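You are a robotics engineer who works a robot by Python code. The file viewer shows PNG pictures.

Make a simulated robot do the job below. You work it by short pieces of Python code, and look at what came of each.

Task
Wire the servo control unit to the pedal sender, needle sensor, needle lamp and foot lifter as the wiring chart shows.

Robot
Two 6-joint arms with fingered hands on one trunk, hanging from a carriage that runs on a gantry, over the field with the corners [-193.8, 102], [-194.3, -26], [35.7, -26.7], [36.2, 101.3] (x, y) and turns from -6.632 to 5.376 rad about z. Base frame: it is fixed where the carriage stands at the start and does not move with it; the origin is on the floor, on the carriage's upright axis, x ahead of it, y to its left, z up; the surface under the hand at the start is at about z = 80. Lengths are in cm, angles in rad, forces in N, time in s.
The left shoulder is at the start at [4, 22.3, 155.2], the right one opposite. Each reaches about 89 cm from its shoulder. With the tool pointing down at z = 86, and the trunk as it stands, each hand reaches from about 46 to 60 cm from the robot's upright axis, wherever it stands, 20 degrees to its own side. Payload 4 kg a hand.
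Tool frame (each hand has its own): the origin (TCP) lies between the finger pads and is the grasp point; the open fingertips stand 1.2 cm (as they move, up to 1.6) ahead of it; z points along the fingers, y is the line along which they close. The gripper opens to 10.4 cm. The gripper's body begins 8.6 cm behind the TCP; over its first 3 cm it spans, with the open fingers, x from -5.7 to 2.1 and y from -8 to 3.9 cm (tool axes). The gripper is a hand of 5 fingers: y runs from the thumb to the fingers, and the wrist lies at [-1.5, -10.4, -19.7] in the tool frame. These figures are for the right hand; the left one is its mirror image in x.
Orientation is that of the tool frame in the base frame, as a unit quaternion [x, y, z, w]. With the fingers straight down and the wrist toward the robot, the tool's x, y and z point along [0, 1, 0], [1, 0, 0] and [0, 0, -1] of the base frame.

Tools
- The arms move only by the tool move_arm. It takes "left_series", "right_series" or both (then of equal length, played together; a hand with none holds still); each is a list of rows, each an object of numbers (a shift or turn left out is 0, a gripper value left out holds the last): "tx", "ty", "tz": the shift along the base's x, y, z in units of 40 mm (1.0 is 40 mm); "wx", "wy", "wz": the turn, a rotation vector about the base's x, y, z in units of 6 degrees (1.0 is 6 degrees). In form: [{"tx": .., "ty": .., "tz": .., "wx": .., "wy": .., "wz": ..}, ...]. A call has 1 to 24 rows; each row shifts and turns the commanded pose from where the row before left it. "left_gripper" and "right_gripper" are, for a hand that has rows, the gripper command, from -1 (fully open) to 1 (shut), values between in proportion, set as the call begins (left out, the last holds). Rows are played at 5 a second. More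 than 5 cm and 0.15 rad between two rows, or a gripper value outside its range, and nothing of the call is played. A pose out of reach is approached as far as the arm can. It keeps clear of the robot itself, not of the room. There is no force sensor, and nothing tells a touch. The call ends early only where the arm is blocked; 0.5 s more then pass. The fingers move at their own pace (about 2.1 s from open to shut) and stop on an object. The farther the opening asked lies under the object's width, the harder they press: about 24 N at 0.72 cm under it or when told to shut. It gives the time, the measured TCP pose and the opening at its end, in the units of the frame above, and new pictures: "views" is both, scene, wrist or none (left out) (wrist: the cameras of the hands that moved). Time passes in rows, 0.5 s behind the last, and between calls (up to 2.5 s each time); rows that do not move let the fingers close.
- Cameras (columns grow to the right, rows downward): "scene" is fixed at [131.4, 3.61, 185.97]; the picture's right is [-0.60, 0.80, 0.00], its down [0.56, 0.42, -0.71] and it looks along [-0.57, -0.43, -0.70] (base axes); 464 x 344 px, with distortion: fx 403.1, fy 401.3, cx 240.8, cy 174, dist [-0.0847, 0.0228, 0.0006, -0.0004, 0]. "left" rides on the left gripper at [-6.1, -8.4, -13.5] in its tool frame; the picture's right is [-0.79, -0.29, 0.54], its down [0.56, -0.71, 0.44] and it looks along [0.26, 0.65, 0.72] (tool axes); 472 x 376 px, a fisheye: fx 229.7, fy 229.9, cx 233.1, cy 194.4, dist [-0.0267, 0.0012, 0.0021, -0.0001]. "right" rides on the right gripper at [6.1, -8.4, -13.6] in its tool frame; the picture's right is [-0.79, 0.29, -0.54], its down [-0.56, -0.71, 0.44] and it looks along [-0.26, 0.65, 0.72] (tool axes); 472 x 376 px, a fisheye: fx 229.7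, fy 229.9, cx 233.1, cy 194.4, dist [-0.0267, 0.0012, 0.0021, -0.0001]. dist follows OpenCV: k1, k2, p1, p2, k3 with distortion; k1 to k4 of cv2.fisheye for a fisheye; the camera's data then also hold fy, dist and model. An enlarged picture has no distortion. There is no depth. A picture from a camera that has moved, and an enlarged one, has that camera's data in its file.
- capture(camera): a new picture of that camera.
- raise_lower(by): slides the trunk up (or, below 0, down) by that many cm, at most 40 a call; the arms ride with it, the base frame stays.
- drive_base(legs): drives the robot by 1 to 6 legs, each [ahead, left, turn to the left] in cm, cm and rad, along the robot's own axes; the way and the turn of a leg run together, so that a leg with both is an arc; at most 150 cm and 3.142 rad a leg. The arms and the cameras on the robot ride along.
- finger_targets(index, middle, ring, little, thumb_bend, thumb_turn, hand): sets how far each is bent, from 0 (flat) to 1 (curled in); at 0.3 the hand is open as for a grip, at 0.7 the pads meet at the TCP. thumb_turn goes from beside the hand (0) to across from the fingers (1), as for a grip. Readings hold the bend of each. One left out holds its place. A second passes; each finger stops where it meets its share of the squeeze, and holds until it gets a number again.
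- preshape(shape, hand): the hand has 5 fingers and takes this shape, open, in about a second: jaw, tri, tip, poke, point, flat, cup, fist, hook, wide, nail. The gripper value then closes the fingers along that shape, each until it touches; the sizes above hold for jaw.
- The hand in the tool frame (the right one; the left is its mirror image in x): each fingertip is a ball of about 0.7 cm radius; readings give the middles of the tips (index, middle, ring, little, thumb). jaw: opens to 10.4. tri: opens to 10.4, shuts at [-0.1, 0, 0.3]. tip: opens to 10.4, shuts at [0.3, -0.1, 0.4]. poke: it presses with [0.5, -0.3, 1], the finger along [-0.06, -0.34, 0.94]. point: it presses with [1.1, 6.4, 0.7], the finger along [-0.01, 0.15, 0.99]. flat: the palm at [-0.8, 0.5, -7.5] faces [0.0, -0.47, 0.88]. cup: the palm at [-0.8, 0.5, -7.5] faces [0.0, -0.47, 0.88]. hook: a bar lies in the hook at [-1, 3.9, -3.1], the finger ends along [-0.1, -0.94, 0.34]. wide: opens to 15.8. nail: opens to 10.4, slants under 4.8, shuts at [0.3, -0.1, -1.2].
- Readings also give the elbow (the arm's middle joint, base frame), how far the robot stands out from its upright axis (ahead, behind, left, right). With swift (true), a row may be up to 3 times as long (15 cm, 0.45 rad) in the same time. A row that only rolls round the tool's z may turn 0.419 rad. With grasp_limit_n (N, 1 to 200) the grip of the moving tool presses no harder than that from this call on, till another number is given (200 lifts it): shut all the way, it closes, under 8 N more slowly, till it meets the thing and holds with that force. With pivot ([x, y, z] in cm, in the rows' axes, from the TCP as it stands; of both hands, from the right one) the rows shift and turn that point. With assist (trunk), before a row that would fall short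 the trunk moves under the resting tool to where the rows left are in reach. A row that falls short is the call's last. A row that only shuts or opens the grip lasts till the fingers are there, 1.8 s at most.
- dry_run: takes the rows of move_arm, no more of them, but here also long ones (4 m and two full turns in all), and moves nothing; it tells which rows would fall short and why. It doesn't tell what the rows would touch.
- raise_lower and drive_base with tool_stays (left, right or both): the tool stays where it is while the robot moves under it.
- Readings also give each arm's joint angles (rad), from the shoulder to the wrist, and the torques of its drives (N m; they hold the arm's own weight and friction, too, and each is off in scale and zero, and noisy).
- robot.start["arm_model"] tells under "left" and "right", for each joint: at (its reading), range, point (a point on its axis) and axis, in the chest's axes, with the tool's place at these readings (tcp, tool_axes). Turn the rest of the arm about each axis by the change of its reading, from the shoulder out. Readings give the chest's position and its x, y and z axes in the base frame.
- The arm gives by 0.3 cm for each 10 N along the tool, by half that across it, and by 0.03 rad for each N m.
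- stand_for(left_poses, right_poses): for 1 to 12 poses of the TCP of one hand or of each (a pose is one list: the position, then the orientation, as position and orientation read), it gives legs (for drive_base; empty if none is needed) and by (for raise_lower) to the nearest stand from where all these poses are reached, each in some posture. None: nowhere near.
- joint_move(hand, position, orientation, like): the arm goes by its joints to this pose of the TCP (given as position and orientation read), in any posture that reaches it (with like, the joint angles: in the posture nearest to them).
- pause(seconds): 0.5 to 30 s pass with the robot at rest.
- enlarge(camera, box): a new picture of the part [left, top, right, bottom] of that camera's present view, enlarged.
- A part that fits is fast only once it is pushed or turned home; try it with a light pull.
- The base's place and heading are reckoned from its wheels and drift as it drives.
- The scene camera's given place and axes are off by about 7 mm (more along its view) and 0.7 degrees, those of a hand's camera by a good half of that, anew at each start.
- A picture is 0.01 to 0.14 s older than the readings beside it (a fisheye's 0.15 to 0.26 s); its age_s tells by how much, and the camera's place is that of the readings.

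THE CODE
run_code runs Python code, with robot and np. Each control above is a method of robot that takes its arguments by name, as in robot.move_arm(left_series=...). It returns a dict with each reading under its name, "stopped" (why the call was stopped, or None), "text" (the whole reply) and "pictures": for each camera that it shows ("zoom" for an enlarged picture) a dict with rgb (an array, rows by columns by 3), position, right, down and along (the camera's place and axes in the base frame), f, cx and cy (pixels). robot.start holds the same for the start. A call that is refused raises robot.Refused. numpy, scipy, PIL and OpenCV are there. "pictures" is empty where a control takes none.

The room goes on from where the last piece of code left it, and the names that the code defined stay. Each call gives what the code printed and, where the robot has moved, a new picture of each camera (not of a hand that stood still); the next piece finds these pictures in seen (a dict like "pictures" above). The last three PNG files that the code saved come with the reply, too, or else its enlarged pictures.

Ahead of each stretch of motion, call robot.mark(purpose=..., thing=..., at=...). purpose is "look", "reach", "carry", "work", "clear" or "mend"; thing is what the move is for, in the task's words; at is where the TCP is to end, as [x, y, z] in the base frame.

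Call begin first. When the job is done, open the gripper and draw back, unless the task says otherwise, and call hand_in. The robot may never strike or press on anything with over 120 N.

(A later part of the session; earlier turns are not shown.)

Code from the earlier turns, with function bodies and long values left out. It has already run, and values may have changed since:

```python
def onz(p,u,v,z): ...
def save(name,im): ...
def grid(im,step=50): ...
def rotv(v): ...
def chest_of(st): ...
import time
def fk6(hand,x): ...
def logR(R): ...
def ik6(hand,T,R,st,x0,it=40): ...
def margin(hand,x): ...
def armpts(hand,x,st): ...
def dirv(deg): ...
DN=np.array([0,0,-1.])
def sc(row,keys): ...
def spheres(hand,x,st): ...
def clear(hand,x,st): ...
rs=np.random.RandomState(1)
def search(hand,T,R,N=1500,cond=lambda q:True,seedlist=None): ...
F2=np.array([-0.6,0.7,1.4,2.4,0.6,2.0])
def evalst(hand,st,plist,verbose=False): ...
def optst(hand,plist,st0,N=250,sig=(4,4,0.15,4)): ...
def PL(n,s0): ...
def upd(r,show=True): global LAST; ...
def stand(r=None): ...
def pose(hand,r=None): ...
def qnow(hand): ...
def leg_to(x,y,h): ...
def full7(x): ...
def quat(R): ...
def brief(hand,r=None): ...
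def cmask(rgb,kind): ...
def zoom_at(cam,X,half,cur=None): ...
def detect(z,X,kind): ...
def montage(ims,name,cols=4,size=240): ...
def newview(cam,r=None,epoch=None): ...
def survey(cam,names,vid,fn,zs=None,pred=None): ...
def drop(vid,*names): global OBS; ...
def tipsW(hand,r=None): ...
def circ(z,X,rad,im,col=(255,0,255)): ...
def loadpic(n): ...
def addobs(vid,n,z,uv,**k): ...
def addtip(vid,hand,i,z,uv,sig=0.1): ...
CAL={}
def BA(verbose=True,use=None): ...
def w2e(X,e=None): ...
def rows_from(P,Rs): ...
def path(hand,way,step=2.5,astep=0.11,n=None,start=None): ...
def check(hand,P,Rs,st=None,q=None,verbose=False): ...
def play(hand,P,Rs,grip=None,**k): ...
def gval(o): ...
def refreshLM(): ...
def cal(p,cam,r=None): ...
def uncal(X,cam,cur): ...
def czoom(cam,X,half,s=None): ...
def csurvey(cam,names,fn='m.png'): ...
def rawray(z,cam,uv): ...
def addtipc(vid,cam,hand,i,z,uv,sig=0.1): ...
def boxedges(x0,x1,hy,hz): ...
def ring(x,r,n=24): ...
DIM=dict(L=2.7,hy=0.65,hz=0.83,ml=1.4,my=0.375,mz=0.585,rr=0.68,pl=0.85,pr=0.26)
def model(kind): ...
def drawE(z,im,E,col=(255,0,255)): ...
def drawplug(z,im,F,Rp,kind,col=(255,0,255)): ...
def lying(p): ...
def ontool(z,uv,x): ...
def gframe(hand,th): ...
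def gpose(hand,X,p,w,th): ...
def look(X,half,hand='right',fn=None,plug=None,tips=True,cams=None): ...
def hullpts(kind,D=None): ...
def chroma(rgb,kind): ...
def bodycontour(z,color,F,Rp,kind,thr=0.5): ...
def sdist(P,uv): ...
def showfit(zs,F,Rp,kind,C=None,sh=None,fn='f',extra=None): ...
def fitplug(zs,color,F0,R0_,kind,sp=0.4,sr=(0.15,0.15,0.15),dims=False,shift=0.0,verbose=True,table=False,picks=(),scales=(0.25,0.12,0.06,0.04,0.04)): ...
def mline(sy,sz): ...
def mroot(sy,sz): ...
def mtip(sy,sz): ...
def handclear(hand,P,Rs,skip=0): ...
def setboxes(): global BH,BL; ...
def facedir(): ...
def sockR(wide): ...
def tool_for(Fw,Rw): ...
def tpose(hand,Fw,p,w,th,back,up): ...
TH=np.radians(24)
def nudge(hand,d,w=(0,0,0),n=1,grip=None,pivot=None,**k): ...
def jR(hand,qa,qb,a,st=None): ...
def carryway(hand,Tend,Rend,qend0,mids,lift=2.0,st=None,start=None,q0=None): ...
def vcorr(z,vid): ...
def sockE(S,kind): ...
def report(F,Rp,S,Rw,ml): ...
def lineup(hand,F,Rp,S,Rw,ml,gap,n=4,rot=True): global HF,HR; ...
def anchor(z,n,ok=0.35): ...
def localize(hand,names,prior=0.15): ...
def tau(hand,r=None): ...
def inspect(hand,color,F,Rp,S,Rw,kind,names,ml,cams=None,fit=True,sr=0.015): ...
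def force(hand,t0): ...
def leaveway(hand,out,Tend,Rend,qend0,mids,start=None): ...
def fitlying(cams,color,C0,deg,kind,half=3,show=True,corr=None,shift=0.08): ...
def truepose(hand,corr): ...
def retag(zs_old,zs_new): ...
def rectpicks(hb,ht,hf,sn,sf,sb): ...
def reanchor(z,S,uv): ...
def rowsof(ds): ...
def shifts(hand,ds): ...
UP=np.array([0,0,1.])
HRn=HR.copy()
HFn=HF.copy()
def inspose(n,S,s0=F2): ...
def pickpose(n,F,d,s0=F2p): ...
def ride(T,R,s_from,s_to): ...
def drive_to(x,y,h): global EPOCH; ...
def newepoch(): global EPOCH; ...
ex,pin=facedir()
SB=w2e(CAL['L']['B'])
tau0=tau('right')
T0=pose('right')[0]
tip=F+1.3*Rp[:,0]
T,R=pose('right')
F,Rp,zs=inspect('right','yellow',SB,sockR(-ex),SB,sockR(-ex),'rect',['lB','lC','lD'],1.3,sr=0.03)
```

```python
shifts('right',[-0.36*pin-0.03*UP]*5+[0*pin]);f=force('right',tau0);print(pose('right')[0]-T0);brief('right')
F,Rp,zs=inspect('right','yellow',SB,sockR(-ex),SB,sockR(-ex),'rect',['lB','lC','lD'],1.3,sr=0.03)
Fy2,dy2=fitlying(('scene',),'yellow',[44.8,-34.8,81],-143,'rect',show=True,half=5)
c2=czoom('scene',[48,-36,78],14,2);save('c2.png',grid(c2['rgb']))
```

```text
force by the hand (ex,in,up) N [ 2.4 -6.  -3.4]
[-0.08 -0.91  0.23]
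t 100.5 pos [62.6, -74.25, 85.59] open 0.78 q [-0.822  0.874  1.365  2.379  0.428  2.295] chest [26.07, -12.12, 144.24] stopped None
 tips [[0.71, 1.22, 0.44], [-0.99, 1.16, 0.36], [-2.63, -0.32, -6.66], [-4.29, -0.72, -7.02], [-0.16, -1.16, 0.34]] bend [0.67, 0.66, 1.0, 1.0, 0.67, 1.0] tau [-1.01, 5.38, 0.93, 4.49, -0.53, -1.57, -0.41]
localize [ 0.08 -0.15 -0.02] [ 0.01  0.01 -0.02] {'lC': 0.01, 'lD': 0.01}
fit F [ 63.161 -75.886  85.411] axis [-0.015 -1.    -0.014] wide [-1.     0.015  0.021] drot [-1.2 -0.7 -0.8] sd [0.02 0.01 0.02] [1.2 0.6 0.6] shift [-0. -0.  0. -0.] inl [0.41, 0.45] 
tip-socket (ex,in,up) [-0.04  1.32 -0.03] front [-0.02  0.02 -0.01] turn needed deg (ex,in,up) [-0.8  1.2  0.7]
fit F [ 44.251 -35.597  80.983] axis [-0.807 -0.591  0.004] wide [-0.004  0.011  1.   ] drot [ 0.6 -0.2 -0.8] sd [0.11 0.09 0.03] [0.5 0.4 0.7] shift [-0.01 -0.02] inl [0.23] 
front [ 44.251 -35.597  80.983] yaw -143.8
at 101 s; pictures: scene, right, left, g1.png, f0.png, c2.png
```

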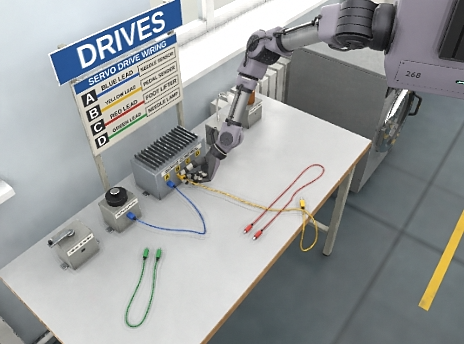

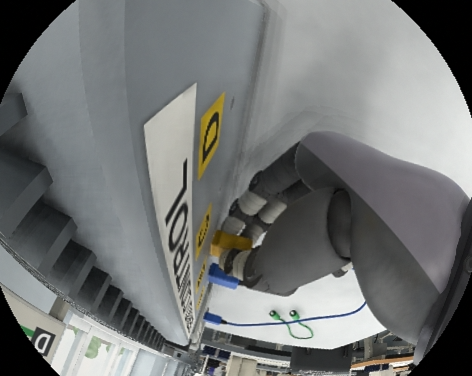

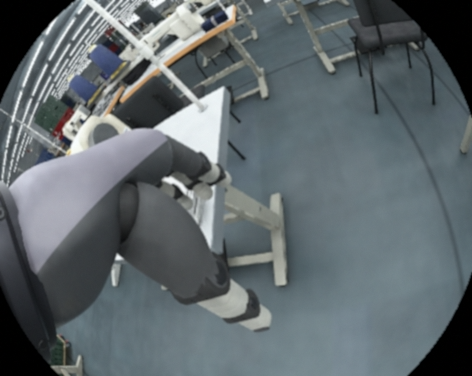

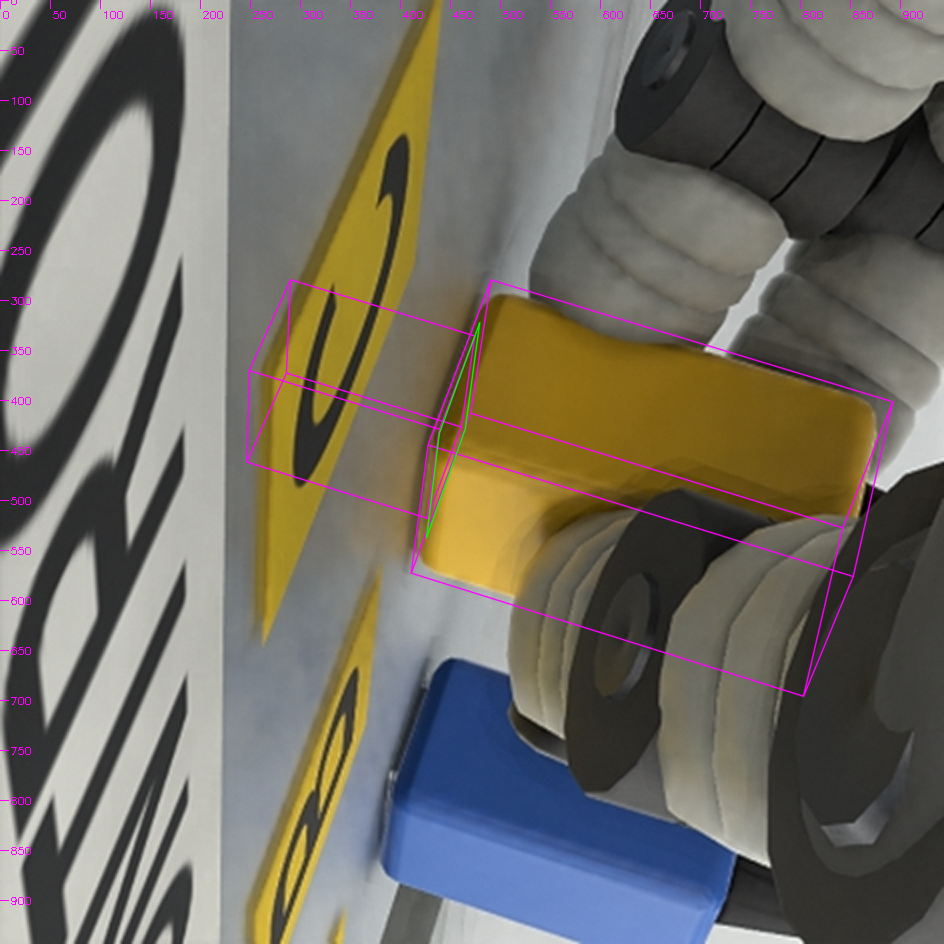

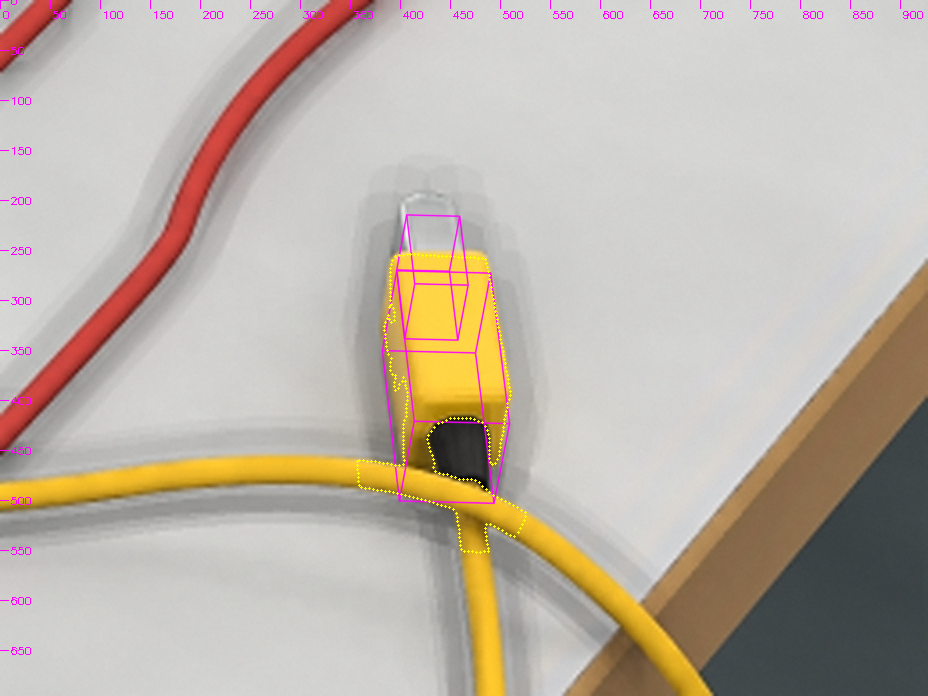

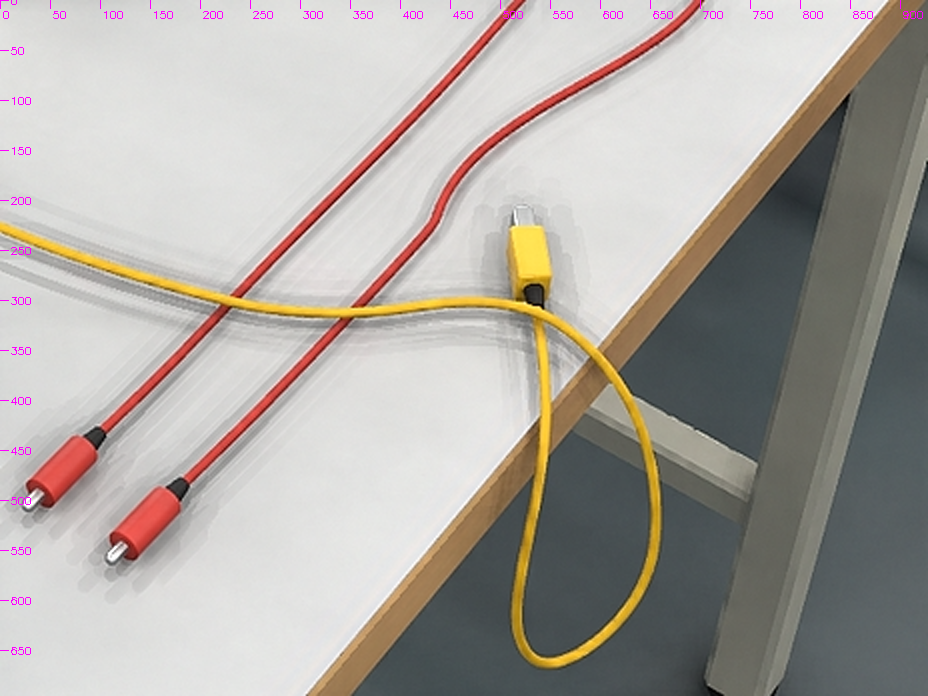

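```python
def fit_top(z,ur,uf,h):
    a=onz(z,*ur,CAL['tz']+h);b=onz(z,*uf,CAL['tz']+h);return a,b,np.degrees(np.arctan2(*(b-a)[1::-1])),np.linalg.norm(b-a)
Fy2=Fy2+0.35*dirv(dy2);print(Fy2)
SP=w2e(CAL['L']['ped']);HF,HR=HFn.copy(),HRn.copy()
Tg,Rg=tpose('right',Fy2,dirv(dy2),DN,TH,1.66,0.12)
def search2(hand,T,R,N,cond,seedlist,rng):
    out=[]
    for k in range(N):
        st=tuple(rs.uniform(a,b) for a,b in rng);q,s=ik6(hand,T,R,st,seedlist[k%len(seedlist)],it=25)
        if q is None or not cond(q):continue
        c=clear(hand,q,st);out.append((min(margin(hand,q),s/12,c[0]/10),st,q,s,c))
    out.sort(key=lambda o:-o[0]);return out
SL2=[np.array([-0.6,0.4,1.5,2.4,1.4,1.5]),np.array([-0.3,0.3,1.2,1.4,1.5,2.0]),np.array([-0.6,0.3,1.5,2.0,1.7,0.5])]
o=search2('right',Tg,Rg,3000,lambda q:q[4]>0,SL2,[(5,35),(-25,35),(-2.2,2.2),(125,162)])
print(len(o))
for e in o[:14]:print('  %.2f'%e[0],np.round(e[1],2),e[2],round(e[3],1),round(e[4][0],1),e[4][1])
print('near pedal stand')
for e in [e for e in o if e[1][2]>0.2][:8]:print('  %.2f'%e[0],np.round(e[1],2),e[2],round(e[3],1),round(e[4][0],1),e[4][1])
```

```text
[ 43.968 -35.804  80.983]
7
  0.34 [ 25.28 -18.6    1.78 154.9 ] [-0.807  0.037  0.541 -0.744  0.954  0.403] 4.4 10.5 table
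  0.17 [ 32.17 -17.56   1.89 151.17] [-0.983 -0.141  0.801 -0.728  0.823  0.368] 6.0 10.5 table
  0.07 [ 23.9   -9.94   1.86 146.55] [-1.08  -0.025  0.677 -0.633  1.044  0.276] 5.1 10.5 table
  0.06 [ 34.91 -12.92  -0.74 146.39] [ 0.035 -0.29   1.147  2.704  1.943  0.464] 7.4 10.5 table
  0.02 [ 28.35 -11.6   -0.83 144.23] [ 0.295 -0.377  0.805  2.672  1.901  0.538] 4.3 10.5 table
  0.02 [ 32.76 -20.76  -0.66 146.8 ] [-0.025 -0.379  1.119  2.697  1.882  0.607] 7.0 10.5 table
  0.02 [ 28.43  -7.51  -0.69 144.87] [ 0.301 -0.221  0.866  2.845  1.934  0.544] 5.5 10.5 table
near pedal stand
  0.34 [ 25.28 -18.6    1.78 154.9 ] [-0.807  0.037  0.541 -0.744  0.954  0.403] 4.4 10.5 table
  0.17 [ 32.17 -17.56   1.89 151.17] [-0.983 -0.141  0.801 -0.728  0.823  0.368] 6.0 10.5 table
  0.07 [ 23.9   -9.94   1.86 146.55] [-1.08  -0.025  0.677 -0.633  1.044  0.276] 5.1 10.5 table
at 101 s; pictures: none, as the robot has not moved
```

```python
SL3=[np.array([a,0.4,1.3,f,p,r_]) for a in(-0.5,0.2) for f in(-2.3,-0.8,0.8,2.3) for p in(-1.2,1.2) for r_ in(-2.2,0,2.2)]
t0=time.time()
o=search2('right',Tg,Rg,9000,lambda q:True,SL3,[(0,35),(-25,35),(-2.4,2.6),(120,162)])
print(len(o),time.time()-t0)
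for e in o[:25]:print('  %.2f'%e[0],np.round(e[1],2),e[2],round(e[3],1),round(e[4][0],1),e[4][1],'sum %.1f'%(e[2][3]+e[2][5]))
Ti,Ri=tool_for(SP+1.0*pin,sockR(-ex))
o2=search2('right',Ti,Ri,3000,lambda q:True,[np.array([0,0.5,0.9,-0.5,-0.5,-1.5]),F2],[(30,35.5),(-26,-15),(-0.3,1.8),(115,150)])
print('pedal')
for e in o2[:14]:print('  %.2f'%e[0],np.round(e[1],2),e[2],round(e[3],1),round(e[4][0],1),e[4][1],'sum %.1f'%(e[2][3]+e[2][5]))
```

```text
592 64.3083848953247
  0.67 [ 22.22 -24.99   0.84 154.33] [-0.366  0.327  0.968 -1.97   1.212  1.205] 8.0 10.5 table sum -0.8
  0.64 [ 23.36 -12.9    0.7  154.13] [-0.413  0.433  0.9   -1.928  1.262  0.999] 7.7 10.5 table sum -0.9
  0.64 [ 17.3  -13.79   0.83 151.38] [-0.474  0.534  0.941 -1.736  1.262  1.044] 7.7 10.5 table sum -0.7
  0.64 [ 14.61 -11.23   0.79 149.13] [-0.512  0.581  1.41   1.321 -1.369 -1.679] 8.0 10.5 table sum -0.4
  0.63 [ 15.57 -19.1    0.83 145.33] [-0.524  0.602  1.26  -1.742  1.315  1.327] 9.1 10.5 table sum -0.4
  0.62 [ 20.99 -23.31   0.93 150.42] [-0.535  0.426  1.165 -1.82   1.187  1.289] 8.6 10.5 table sum -0.5
  0.62 [ 15.66  -9.4    0.82 149.5 ] [-0.535  0.618  0.935 -1.633  1.279  0.981] 7.4 10.5 table sum -0.7
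  0.61 [ 19.49 -12.86   0.85 153.28] [-0.539  0.449  1.317  1.253 -1.265 -1.742] 7.7 10.5 table sum -0.5
  0.61 [  6.75 -20.97   0.88 143.27] [-0.453  0.701  1.573  1.44  -1.399 -1.414] 8.0 10.5 table sum 0.0
  0.61 [ 31.07 -10.48   0.38 153.86] [-0.358  0.355  1.021 -2.252  1.399  0.986] 8.9 10.5 table sum -1.3
  0.61 [ 29.96 -24.23   0.83 152.64] [-0.544  0.255  1.183 -2.046  1.163  1.278] 8.6 10.5 table sum -0.8
  0.61 [ 20.49 -15.66   0.74 151.85] [-0.47   0.374  1.43   1.081 -1.402 -1.649] 9.1 10.5 table sum -0.6
  0.60 [ 28.46 -17.49   0.8  156.85] [-0.498  0.201  1.276  0.974 -1.242 -1.751] 8.3 10.5 table sum -0.8
  0.60 [ 27.19 -12.2    0.67 158.19] [-0.382  0.254  1.097  0.967 -1.296 -1.905] 7.2 10.5 table sum -0.9
  0.60 [ 21.73 -21.48   0.76 157.91] [-0.26   0.207  1.089  0.937 -1.326 -1.762] 7.2 10.5 table sum -0.8
  0.60 [  9.02 -19.21   0.9  150.71] [-0.349  0.539  1.258  1.317 -1.381 -1.641] 7.2 10.5 table sum -0.3
  0.60 [ 10.17 -21.37   0.87 146.43] [-0.435  0.572  1.527  1.312 -1.408 -1.454] 8.6 10.5 table sum -0.1
  0.60 [ 25.37 -11.53   0.53 150.05] [-0.436  0.461  1.15  -2.055  1.408  1.116] 9.4 10.5 table sum -0.9
  0.60 [ 26.67 -10.86   0.49 151.23] [-0.407  0.435  1.102 -2.107  1.41   1.071] 9.2 10.5 table sum -1.0
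  0.59 [ 31.71 -21.96   0.59 147.36] [-0.557  0.271  1.45  -2.225  1.405  1.366] 10.4 10.5 table sum -0.9
  0.59 [ 32.52 -13.8    0.77 156.33] [-0.561  0.303  0.906 -1.909  1.085  0.944] 7.4 10.5 table sum -1.0
  0.59 [ 13.89 -17.89   1.02 150.68] [-0.563  0.556  0.945 -1.537  1.179  1.065] 7.4 10.5 table sum -0.5
  0.59 [  2.44 -20.4    0.93 139.13] [-0.474  0.848  1.16  -1.454  1.388  1.322] 7.0 10.5 table sum -0.1
  0.58 [ 16.41 -14.71   0.85 154.67] [-0.405  0.436  1.174  1.233 -1.306 -1.78 ] 7.0 10.5 table sum -0.5
  0.58 [ 30.15 -15.65   0.59 148.78] [-0.573  0.388  1.332 -2.089  1.348  1.239] 10.0 10.5 table sum -0.9
pedal
  0.40 [ 33.49 -22.19   0.32 125.51] [ 0.04   0.725  1.258  0.018 -0.658 -2.192] 6.7 4.0 ns sum -2.2
  0.40 [ 35.07 -20.59   0.3  124.96] [-0.009  0.763  1.3    0.049 -0.653 -2.177] 6.8 4.0 ns sum -2.1
  0.40 [ 31.74 -22.28   0.33 127.25] [ 0.133  0.675  1.117 -0.005 -0.593 -2.246] 6.0 4.0 ns sum -2.3
  0.40 [ 31.37 -22.7    0.39 127.03] [ 0.007  0.763  1.162 -0.003 -0.588 -2.091] 6.0 4.0 ns sum -2.1
  0.40 [ 32.53 -24.42   0.5  130.88] [-0.203  0.809  1.132 -0.174 -0.499 -1.725] 4.9 4.0 ns sum -1.9
  0.40 [ 31.25 -25.17   0.28 128.76] [ 0.246  0.543  1.049 -0.114 -0.59  -2.303] 5.6 4.0 ns sum -2.4
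  0.40 [ 30.18 -20.67   0.41 128.92] [ 0.089  0.746  0.977  0.017 -0.471 -2.158] 4.9 4.0 ns sum -2.1
  0.40 [ 33.46 -22.67   0.33 128.01] [ 0.053  0.685  1.178 -0.04  -0.594 -2.168] 6.0 4.0 ns sum -2.2
  0.40 [ 35.37 -23.37   0.33 125.22] [-0.072  0.761  1.373 -0.016 -0.697 -2.078] 7.0 4.0 ns sum -2.1
  0.40 [ 31.99 -22.16   0.35 129.17] [ 0.107  0.676  1.06  -0.042 -0.53  -2.187] 5.3 4.0 ns sum -2.2
  0.40 [ 35.37 -25.85   0.24 130.01] [ 0.144  0.508  1.177 -0.167 -0.615 -2.259] 5.8 4.0 ns sum -2.4
  0.40 [ 35.26 -25.65   0.44 128.22] [-0.248  0.816  1.351 -0.138 -0.639 -1.779] 6.3 4.0 ns sum -1.9
  0.40 [ 33.2  -18.66   0.32 117.93] [-0.05   0.953  1.404  0.228 -0.743 -2.156] 7.2 4.0 ns sum -1.9
  0.40 [ 30.53 -19.82   0.51 123.87] [-0.355  1.054  1.213  0.063 -0.498 -1.678] 4.8 4.0 ns sum -1.6
at 101 s; pictures: none, as the robot has not moved
```

```python
F1p=np.array([-0.5,0.3,1.4,0.9,-1.4,-1.7]);F1=np.array([0.04,0.72,1.26,0.0,-0.66,-2.1])
s_=stand()
for z in(144.2,150,155,160):
    print(z);evalst('right',(s_[0],s_[1],s_[2],z),[('y2',Tg,Rg,F1p),('y2h',Tg+8*UP,Rg,F1p)],True)
stP=optst('right',inspose('P',SP,F1),(33.5,-23,0.4,130),N=60,sig=(1,1,0.05,2))
for st in[(34,-24,0.37,131),(34,-24,0.37,134)]:print(st);evalst('right',st,inspose('P',SP,F1),True)
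```

```text
144.2
   y2 [-0.429  0.258  1.755  0.807 -1.825 -1.644] 9.0 10.5 table {'sh': [38.0, -31.0, 144.0], 'el': [31.0, -44.0, 113.0], 'fe': [58.0, -33.0, 102.0], 'wr': [59.0, -38.0, 99.0]}
   y2h [-0.533  0.397  2.08   0.996 -1.904 -1.407] 6.7 18.4 shade {'sh': [38.0, -31.0, 144.0], 'el': [30.0, -49.0, 115.0], 'fe': [57.0, -33.0, 111.0], 'wr': [59.0, -38.0, 107.0]}
150
   y2 [-0.329  0.199  1.476  0.72  -1.711 -1.79 ] 10.5 10.5 table {'sh': [38.0, -31.0, 150.0], 'el': [33.0, -41.0, 117.0], 'fe': [58.0, -32.0, 102.0], 'wr': [59.0, -38.0, 99.0]}
   y2h [-0.461  0.288  1.85   0.85  -1.858 -1.584] 8.3 18.5 table {'sh': [38.0, -31.0, 150.0], 'el': [30.0, -45.0, 119.0], 'fe': [57.0, -33.0, 110.0], 'wr': [59.0, -38.0, 107.0]}
155
   y2 [-0.212  0.164  1.178  0.671 -1.578 -1.917] 8.5 10.5 table {'sh': [38.0, -31.0, 155.0], 'el': [36.0, -38.0, 121.0], 'fe': [59.0, -32.0, 101.0], 'wr': [59.0, -38.0, 99.0]}
   y2h [-0.384  0.227  1.627  0.76  -1.775 -1.716] 9.9 18.5 table {'sh': [38.0, -31.0, 155.0], 'el': [31.0, -42.0, 123.0], 'fe': [58.0, -32.0, 110.0], 'wr': [59.0, -38.0, 107.0]}
160
   y2 [-0.013  0.137  0.722  0.647 -1.378 -2.083] 4.2 10.5 table {'sh': [38.0, -31.0, 160.0], 'el': [42.0, -35.0, 126.0], 'fe': [60.0, -32.0, 101.0], 'wr': [59.0, -38.0, 99.0]}
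   y2h [-0.287  0.184  1.366  0.698 -1.662 -1.84 ] 10.0 18.5 table {'sh': [38.0, -31.0, 160.0], 'el': [34.0, -40.0, 127.0], 'fe': [59.0, -32.0, 110.0], 'wr': [59.0, -38.0, 107.0]}
stand [ 33.923 -24.784   0.252 123.969] score 0.40
   P [ 0.143  0.607  1.328 -0.027 -0.767 -2.316] 7.4 4.0 ns {'sh': [43.0, -45.0, 124.0], 'el': [55.0, -63.0, 96.0], 'fe': [86.0, -61.0, 92.0], 'wr': [87.0, -66.0, 96.0]}
   Pp [ 0.158  0.512  1.412 -0.126 -0.864 -2.311] 7.9 7.6 table {'sh': [43.0, -45.0, 124.0], 'el': [55.0, -60.0, 95.0], 'fe': [86.0, -56.0, 93.0], 'wr': [87.0, -61.0, 96.0]}
(34, -24, 0.37, 131)
   P [-0.004  0.671  1.126 -0.144 -0.529 -2.029] 5.2 4.0 ns {'sh': [46.0, -43.0, 131.0], 'el': [56.0, -62.0, 104.0], 'fe': [85.0, -62.0, 91.0], 'wr': [87.0, -66.0, 96.0]}
   Pp [-0.001  0.6    1.24  -0.215 -0.649 -2.022] 6.0 6.8 table {'sh': [46.0, -43.0, 131.0], 'el': [56.0, -60.0, 103.0], 'fe': [85.0, -57.0, 92.0], 'wr': [87.0, -61.0, 96.0]}
(34, -24, 0.37, 134)
   P [ 0.056  0.618  0.972 -0.238 -0.425 -1.995] 3.9 4.0 ns {'sh': [46.0, -43.0, 134.0], 'el': [57.0, -60.0, 106.0], 'fe': [84.0, -62.0, 91.0], 'wr': [87.0, -66.0, 96.0]}
   Pp [ 0.041  0.554  1.104 -0.3   -0.551 -1.982] 4.9 6.7 table {'sh': [46.0, -43.0, 134.0], 'el': [56.0, -59.0, 105.0], 'fe': [84.0, -57.0, 92.0], 'wr': [87.0, -61.0, 96.0]}
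at 101 s; pictures: none, as the robot has not moved
```

```python
T,R=pose('right');out=np.array([-3.0,0.9,0.1]);T1=T+out
Rm=rotv(np.radians(18)*np.array([0,1.,0]))@R
way=[(T1,R),(T1+[-1,1.5,3.0],R),(np.array([55.5,-64,91.5]),Rm)]
P,Rs=path('right',way,step=2.5,astep=0.118);qa=check('right',P,Rs);print(handclear('right',P,Rs))
s2=(s_[0],s_[1],s_[2],s_[3]+8);Th=Tg+7*UP;qb,_=ik6('right',Th,Rg,s2,F1p);print(qb);c,Rc=chest_of(s2)
for a_ in np.linspace(0,1,11):
    q=qa+a_*(qb-qa);t,r_,P_,A_=fk6('right',q);print((Rc@t+c).round(1),(Rc@r_)[:,2].round(2),clear('right',q,s2),handclear('right',[Rc@t+c],[Rc@r_]))
```

```text
IK fails at [ 57.49  -69.514  90.264]
[(0.8, 'ctl', 11), (1.6, 'ctl', 11), (1.8, 'table', 4), (3.1, 'ctl', 7), (4.4, 'ctl', 7), (6.1, 'ctl', 7), (6.9, 'shade', 11), (8.0, 'shade', 11), (8.4, 'table', 4)]
[-0.413  0.246  1.709  0.789 -1.807 -1.671]
Traceback (most recent call last):
  File "code91", line 8, in <module>
    q=qa+a_*(qb-qa);t,r_,P_,A_=fk6('right',q);print((Rc@t+c).round(1),(Rc@r_)[:,2].round(2),clear('right',q,s2),handclear('right',[Rc@t+c],[Rc@r_]))
             ~~^~~
TypeError: unsupported operand type(s) for -: 'float' and 'NoneType'
at 101 s; pictures: none, as the robot has not moved
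```

```python
way=[(T1,R),(T1+[-1.2,2.2,1.2],R),(np.array([56.5,-66,88]),R)]
P,Rs=path('right',way,step=2.5,astep=0.118);qa=check('right',P,Rs);print(handclear('right',P,Rs))
for a_ in np.linspace(0,1,11):
    q=qa+a_*(qb-qa);t,r_,P_,A_=fk6('right',q);print((Rc@t+c).round(1),(Rc@r_)[:,2].round(2),clear('right',q,s2),handclear('right',[Rc@t+c],[Rc@r_]))
```

```text
rows 6 margin 0.12 sv 4.4 clear 4.6 shade max dq 0.10 end q [-1.034  0.832  1.732  2.401  0.706  2.223]
[(0.8, 'ctl', 11), (1.5, 'ctl', 11), (1.8, 'table', 4), (2.9, 'table', 4), (3.5, 'table', 4), (3.9, 'table', 4), (4.1, 'table', 4)]
[ 56.5 -66.   96. ] [ 0.88 -0.46 -0.08] (np.float64(10.054057850514376), 'shade', np.int64(16)) [(6.0, 'shade', 11)]
[ 60.3 -57.8  94.6] [ 0.99 -0.   -0.11] (np.float64(11.346152512894097), 'shade', np.int64(16)) [(10.6, 'table', 5)]
[ 61.6 -49.1  93.7] [ 0.88  0.46 -0.14] (np.float64(13.016393340474508), 'shade', np.int64(16)) [(9.4, 'table', 6)]
[ 60.4 -41.2  93.1] [ 0.56  0.8  -0.19] (np.float64(15.010794443059755), 'shade', np.int64(16)) [(8.2, 'table', 6)]
[ 57.4 -34.9  92.2] [ 0.15  0.95 -0.29] (np.float64(16.319947961126882), 'table', np.int64(17)) [(7.3, 'table', 6)]
[ 53.4 -31.   91. ] [-0.24  0.87 -0.42] (np.float64(15.86440526168705), 'table', np.int64(17)) [(6.7, 'table', 6)]
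[ 49.5 -29.4  89.6] [-0.52  0.63 -0.58] (np.float64(15.589630369993738), 'table', np.int64(17)) [(6.4, 'table', 6)]
[ 46.6 -29.7  88.3] [-0.62  0.32 -0.71] (np.float64(15.543989981744982), 'table', np.int64(17)) [(6.4, 'table', 6)]
[ 45.  -31.2  87.6] [-0.58  0.04 -0.81] (np.float64(15.796629715771555), 'table', np.int64(17)) [(6.8, 'table', 6)]
[ 44.7 -33.1  87.6] [-0.46 -0.16 -0.88] (np.float64(16.42480904245333), 'table', np.int64(17)) [(7.7, 'table', 6)]
[ 45.3 -34.8  88.5] [-0.33 -0.24 -0.91] (np.float64(17.499477113130848), 'table', np.int64(17)) [(9.4, 'table', 5)]
at 101 s; pictures: none, as the robot has not moved
```

```python
robot.mark(purpose='clear',thing='yellow plug in socket B',at=[56.5,-66,96])
nudge('right',[0,0,0],grip=gval(2.3));brief('right')
P,Rs=path('right',way,step=2.5,astep=0.118);play('right',P,Rs)
upd(robot.raise_lower(by=8))
robot.mark(purpose='reach',thing='yellow lead, second plug',at=Tg.tolist())
Th=Tg+6.5*UP;qb,_=ik6('right',Th,Rg,stand(),F1p)
upd(robot.joint_move(hand='right',position=Th.tolist(),orientation=quat(Rg),like=full7(qb)));brief('right')
```

```text
t 102.0 pos [62.72, -73.69, 85.51] open 2.54 q [-0.824  0.873  1.37   2.377  0.428  2.293] chest [26.03, -11.89, 144.32] stopped None
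 tips [[0.72, 1.89, 0.4], [-0.96, 1.86, 0.41], [-2.57, -0.73, -5.63], [-4.17, -0.86, -6.33], [0.04, -1.96, 0.32]] bend [0.61, 0.61, 0.96, 0.97, 0.6, 1.0] tau [-3.02, 6.13, 0.94, 1.02, -0.47, 0.69, -0.09]
t 109.9 pos [45.24, -34.86, 87.91] open 2.49 q [-0.408  0.248  1.689  0.787 -1.794 -1.682] chest [25.94, -11.99, 152.09] stopped None
 tips [[0.72, 1.89, 0.4], [-0.96, 1.86, 0.41], [-2.56, -0.7, -5.45], [-4.19, -1.0, -6.19], [0.04, -1.96, 0.32]] bend [0.61, 0.61, 0.95, 0.96, 0.6, 1.0] tau [1.33, 1.54, 0.99, 4.6, -0.25, -0.93, -0.03]
at 110 s; pictures: scene, right, left
```

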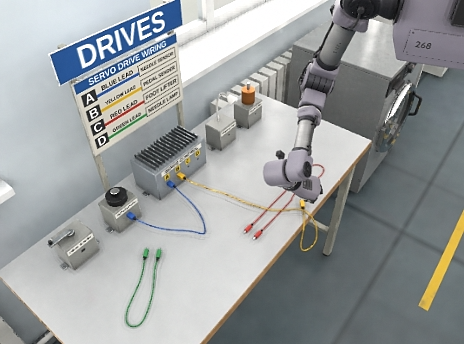

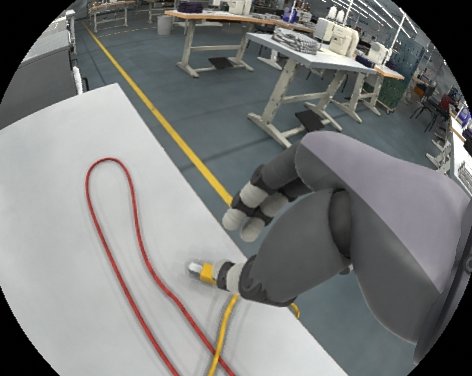

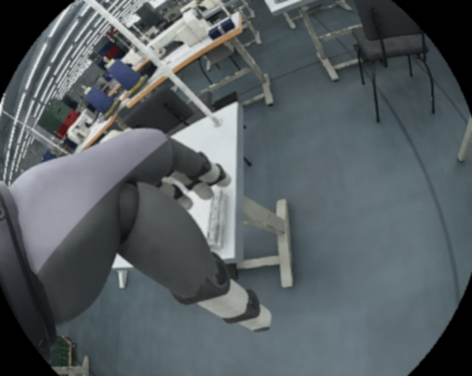

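```python
zs=[czoom(c_,Fy2-1.2*dirv(dy2),3.5,2) for c_ in('scene','right')]
showfit(zs,Fy2,lying(dirv(dy2)),'rect')
```

```text
at 110 s; pictures: f0.png, f1.png
```

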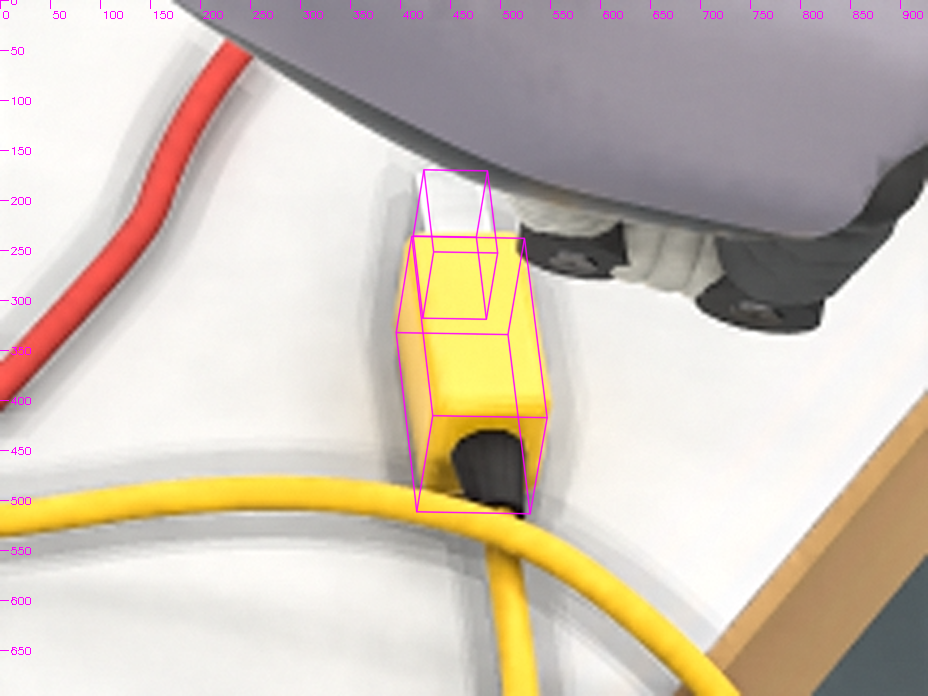

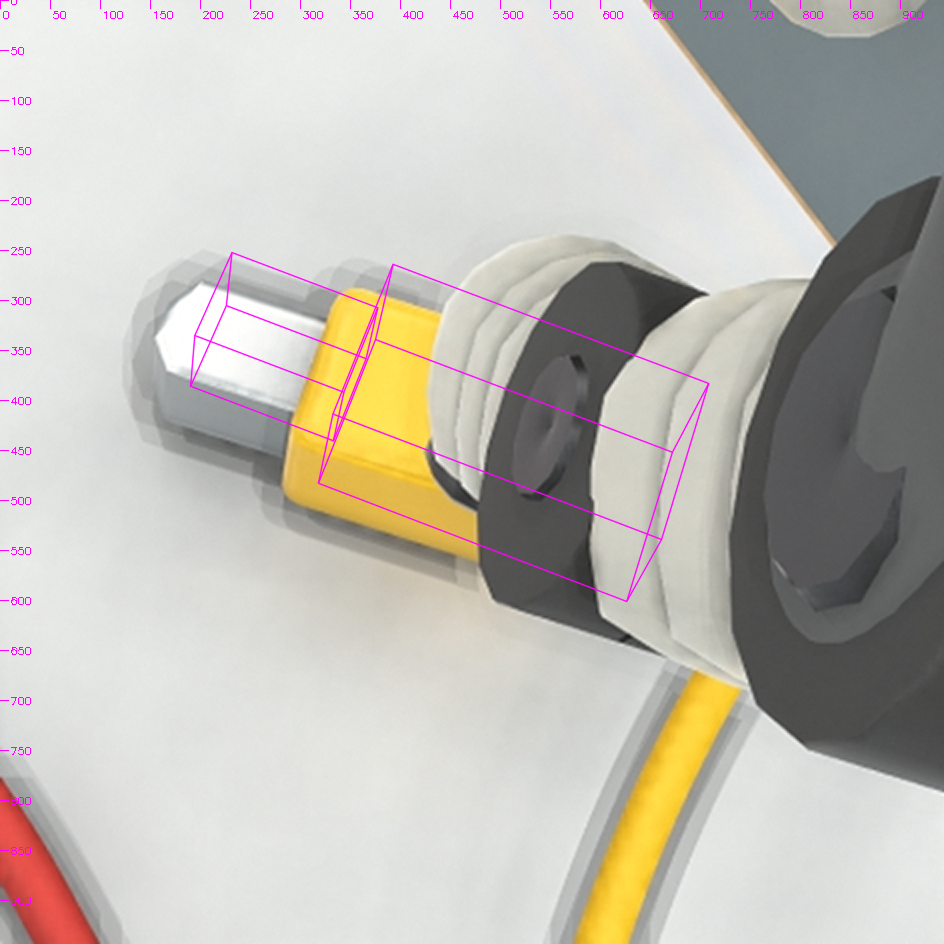

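```python
upd(robot.pause(seconds=0.5));brief('right')
zs=[czoom(c_,Fy2-1.2*dirv(dy2),3.5,2) for c_ in('scene','right')]
Fh,Rh,C,sh,D=fitplug([zs[1]],'yellow',Fy2+0.25*dirv(dy2)+0.2*dirv(dy2+90),lying(dirv(dy2)),'rect',table=True,sr=(0.01,0.01,0.1),sp=0.5,scales=(0.3,0.15,0.08,0.05,0.04))
print(np.degrees(np.arctan2(Rh[1,0],Rh[0,0])))
showfit(zs,Fh,Rh,'rect')
Tt,Rt=truepose('right',lambda z:z)
```

```text
t 110.4 pos [45.23, -34.84, 87.9] open 2.49 q [-0.408  0.246  1.688  0.787 -1.794 -1.681] chest [25.95, -11.98, 152.09] stopped None
 tips [[0.72, 1.89, 0.4], [-0.96, 1.86, 0.41], [-2.56, -0.7, -5.45], [-4.19, -1.0, -6.19], [0.04, -1.96, 0.32]] bend [0.61, 0.61, 0.95, 0.96, 0.6, 1.0] tau [1.51, 1.72, 0.75, 4.95, -0.13, -0.87, -0.04]
fit F [ 43.887 -36.048  80.979] axis [-0.784 -0.62  -0.001] wide [-0.001 -0.001  1.   ] drot [0.  0.1 2.1] sd [0.01 0.02 0.03] [0.5 0.4 0.9] shift [0. 0.] inl [0.62] 
-141.67080565658583
true-read [ 0.03 -0.05 -0.03] [ 0.04 -0.17 -0.06]
at 110 s; pictures: scene, f0.png, f1.png
```

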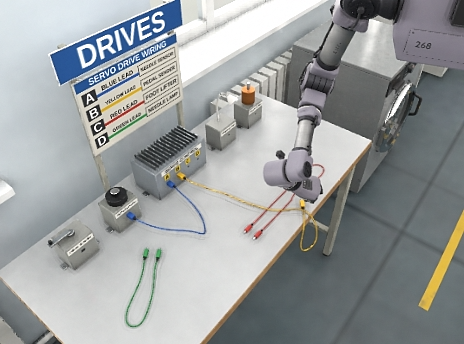

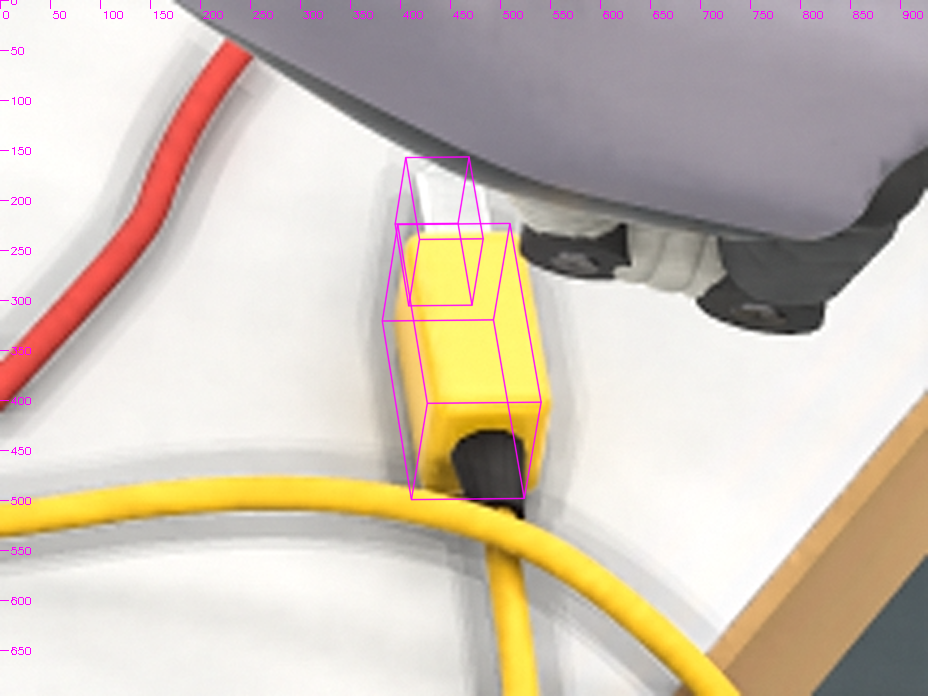

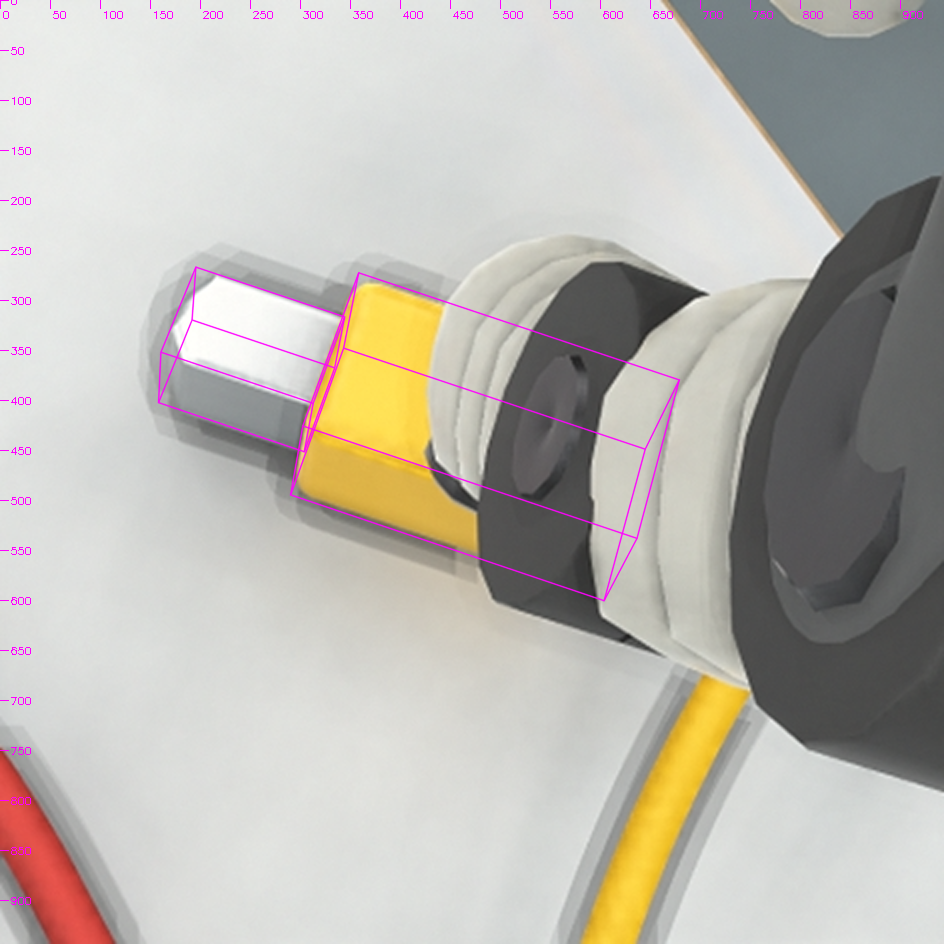

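```python
Fy2=Fh.copy();dy2=-142.3;TH2=np.radians(21)
Tg,Rg=tpose('right',Fy2,dirv(dy2),DN,TH2,1.70,0.15);print(Tg)
P,Rs=path('right',[(Tg+2.3*UP,Rg),(Tg,Rg)],n=8,start=(Tt,Rt));check('right',P,Rs)
P=np.vstack([P,P[-1:]]);Rs=np.concatenate([Rs,Rs[-1:]])
play('right',P,Rs);brief('right')
zz=look(Fy2-1.4*dirv(dy2)+[0,0,0.5],3.2,tips=False,fn='u')
```

```text
[ 45.174 -35.015  81.555]
rows 8 margin 0.22 sv 9.5 clear 10.9 table max dq 0.05 end q [-0.316  0.195  1.4    0.709 -1.636 -1.884]
t 112.4 pos [45.18, -34.89, 81.63] open 2.49 q [-0.316  0.192  1.403  0.707 -1.644 -1.88 ] chest [25.94, -11.99, 152.09] stopped None
 tips [[0.72, 1.89, 0.4], [-0.96, 1.86, 0.41], [-2.56, -0.7, -5.45], [-4.19, -1.0, -6.19], [0.04, -1.96, 0.32]] bend [0.61, 0.61, 0.95, 0.96, 0.6, 1.0] tau [2.92, 1.25, 1.07, 4.16, -0.3, -0.83, -0.14]
at 112 s; pictures: scene, right, u_scene.png, u_right.png
```

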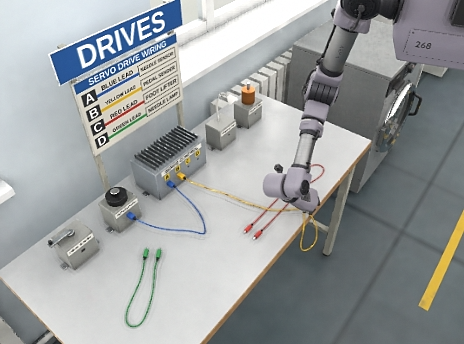

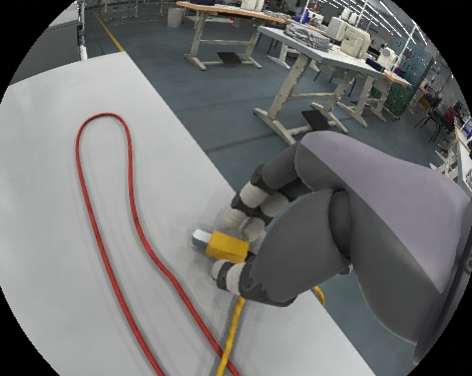

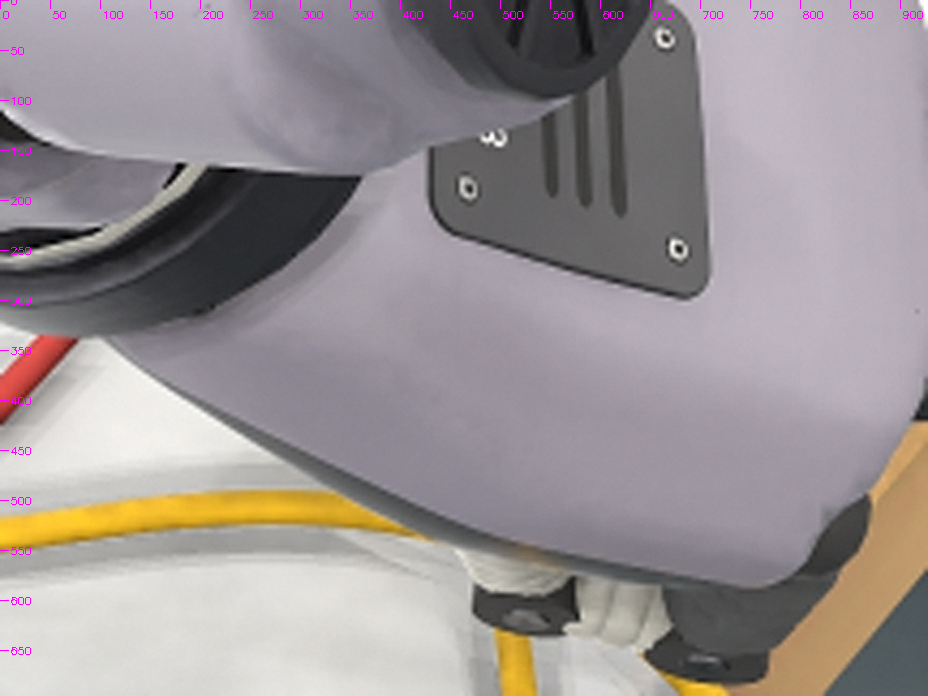

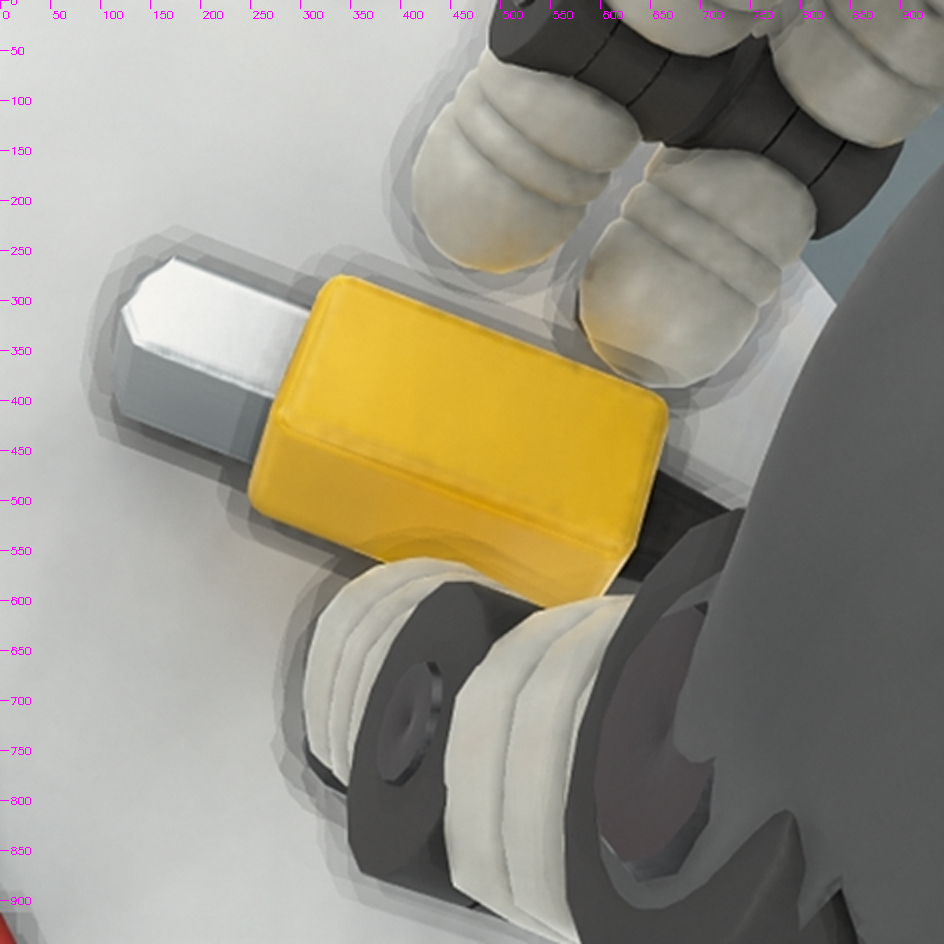

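```python
import inspect as _insp
print(brief('right'))
print(HF,HR,HFn,HRn)
print(DIM)
```

```text
t 112.4 pos [45.18, -34.89, 81.63] open 2.49 q [-0.316  0.192  1.403  0.707 -1.644 -1.88 ] chest [25.94, -11.99, 152.09] stopped None
 tips [[0.72, 1.89, 0.4], [-0.96, 1.86, 0.41], [-2.56, -0.7, -5.45], [-4.19, -1.0, -6.19], [0.04, -1.96, 0.32]] bend [0.61, 0.61, 0.95, 0.96, 0.6, 1.0] tau [2.92, 1.25, 1.07, 4.16, -0.3, -0.83, -0.14]
None
[ 1.33 -0.03  1.36] [[ 0.914  0.     0.407]
 [ 0.    -1.     0.   ]
 [ 0.407  0.    -0.914]] [ 1.33 -0.03  1.36] [[ 0.914  0.     0.407]
 [ 0.    -1.     0.   ]
 [ 0.407  0.    -0.914]]
{'L': 2.78, 'hy': 0.66, 'hz': 0.85, 'ml': 1.3, 'my': 0.375, 'mz': 0.585, 'rr': 0.68, 'pl': 0.85, 'pr': 0.26, 'rad': 0.12, 'Lr': 2.7}
at 112 s; pictures: none, as the robot has not moved
```

```python
print(Fy2,dy2,TH2)
z1=robot.capture(camera='scene')['pictures']['scene']; z2=robot.capture(camera='right')['pictures']['right']
save('a.png',z1['rgb']); save('b.png',z2['rgb'])
```

```text
[ 43.887 -36.048  80.979] -142.3 0.3665191429188092
at 112 s; pictures: a.png, b.png
```

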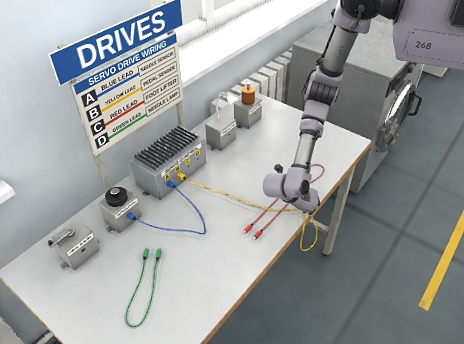

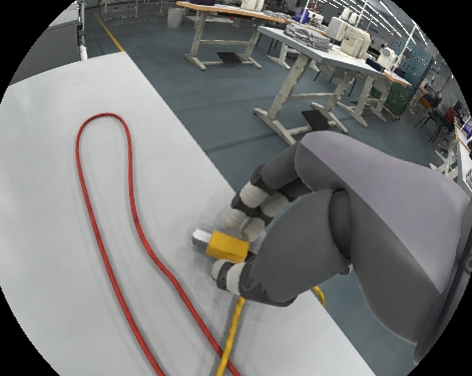

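```python
z=robot.enlarge(camera='scene',box=[150,140,350,290])['pictures']['zoom']; save('a.png',z['rgb'])
z=robot.enlarge(camera='right',box=[160,190,340,340])['pictures']['zoom']; save('b.png',z['rgb'])
```

```text
at 112 s; pictures: a.png, b.png
```

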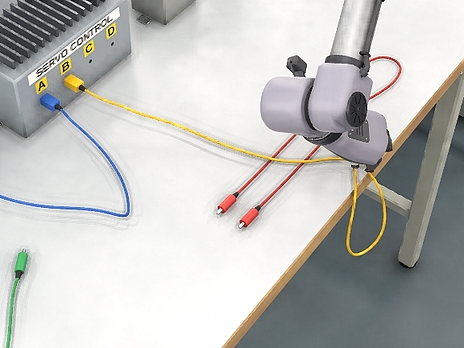

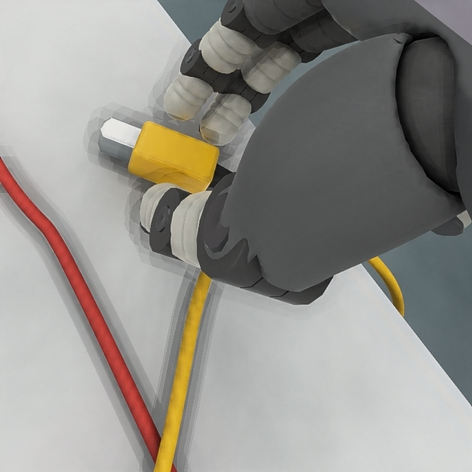

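```python
robot.mark(purpose='reach',thing='yellow lead, second plug',at=[float(v) for v in pose('right')[0]])
r=upd(robot.move_arm(right_series=[{'tx':0}]*3,right_gripper=1.0))
brief('right')
z=robot.enlarge(camera='right',box=[160,190,340,340])['pictures']['zoom']; save('b.png',z['rgb'])
```

```text
t 114.7 pos [45.21, -34.89, 81.62] open 0.71 q [-0.314  0.194  1.401  0.709 -1.644 -1.881] chest [25.94, -11.98, 152.1] stopped None
 tips [[0.52, 0.97, 0.44], [-0.95, 0.92, 0.46], [-2.65, -0.58, -6.47], [-4.25, -0.8, -7.06], [0.0, -1.32, 0.35]] bend [0.68, 0.68, 1.0, 1.0, 0.65, 1.0] tau [2.81, 2.26, 0.86, 4.13, -0.52, -0.33, -0.15]
at 115 s; pictures: scene, right, b.png
```

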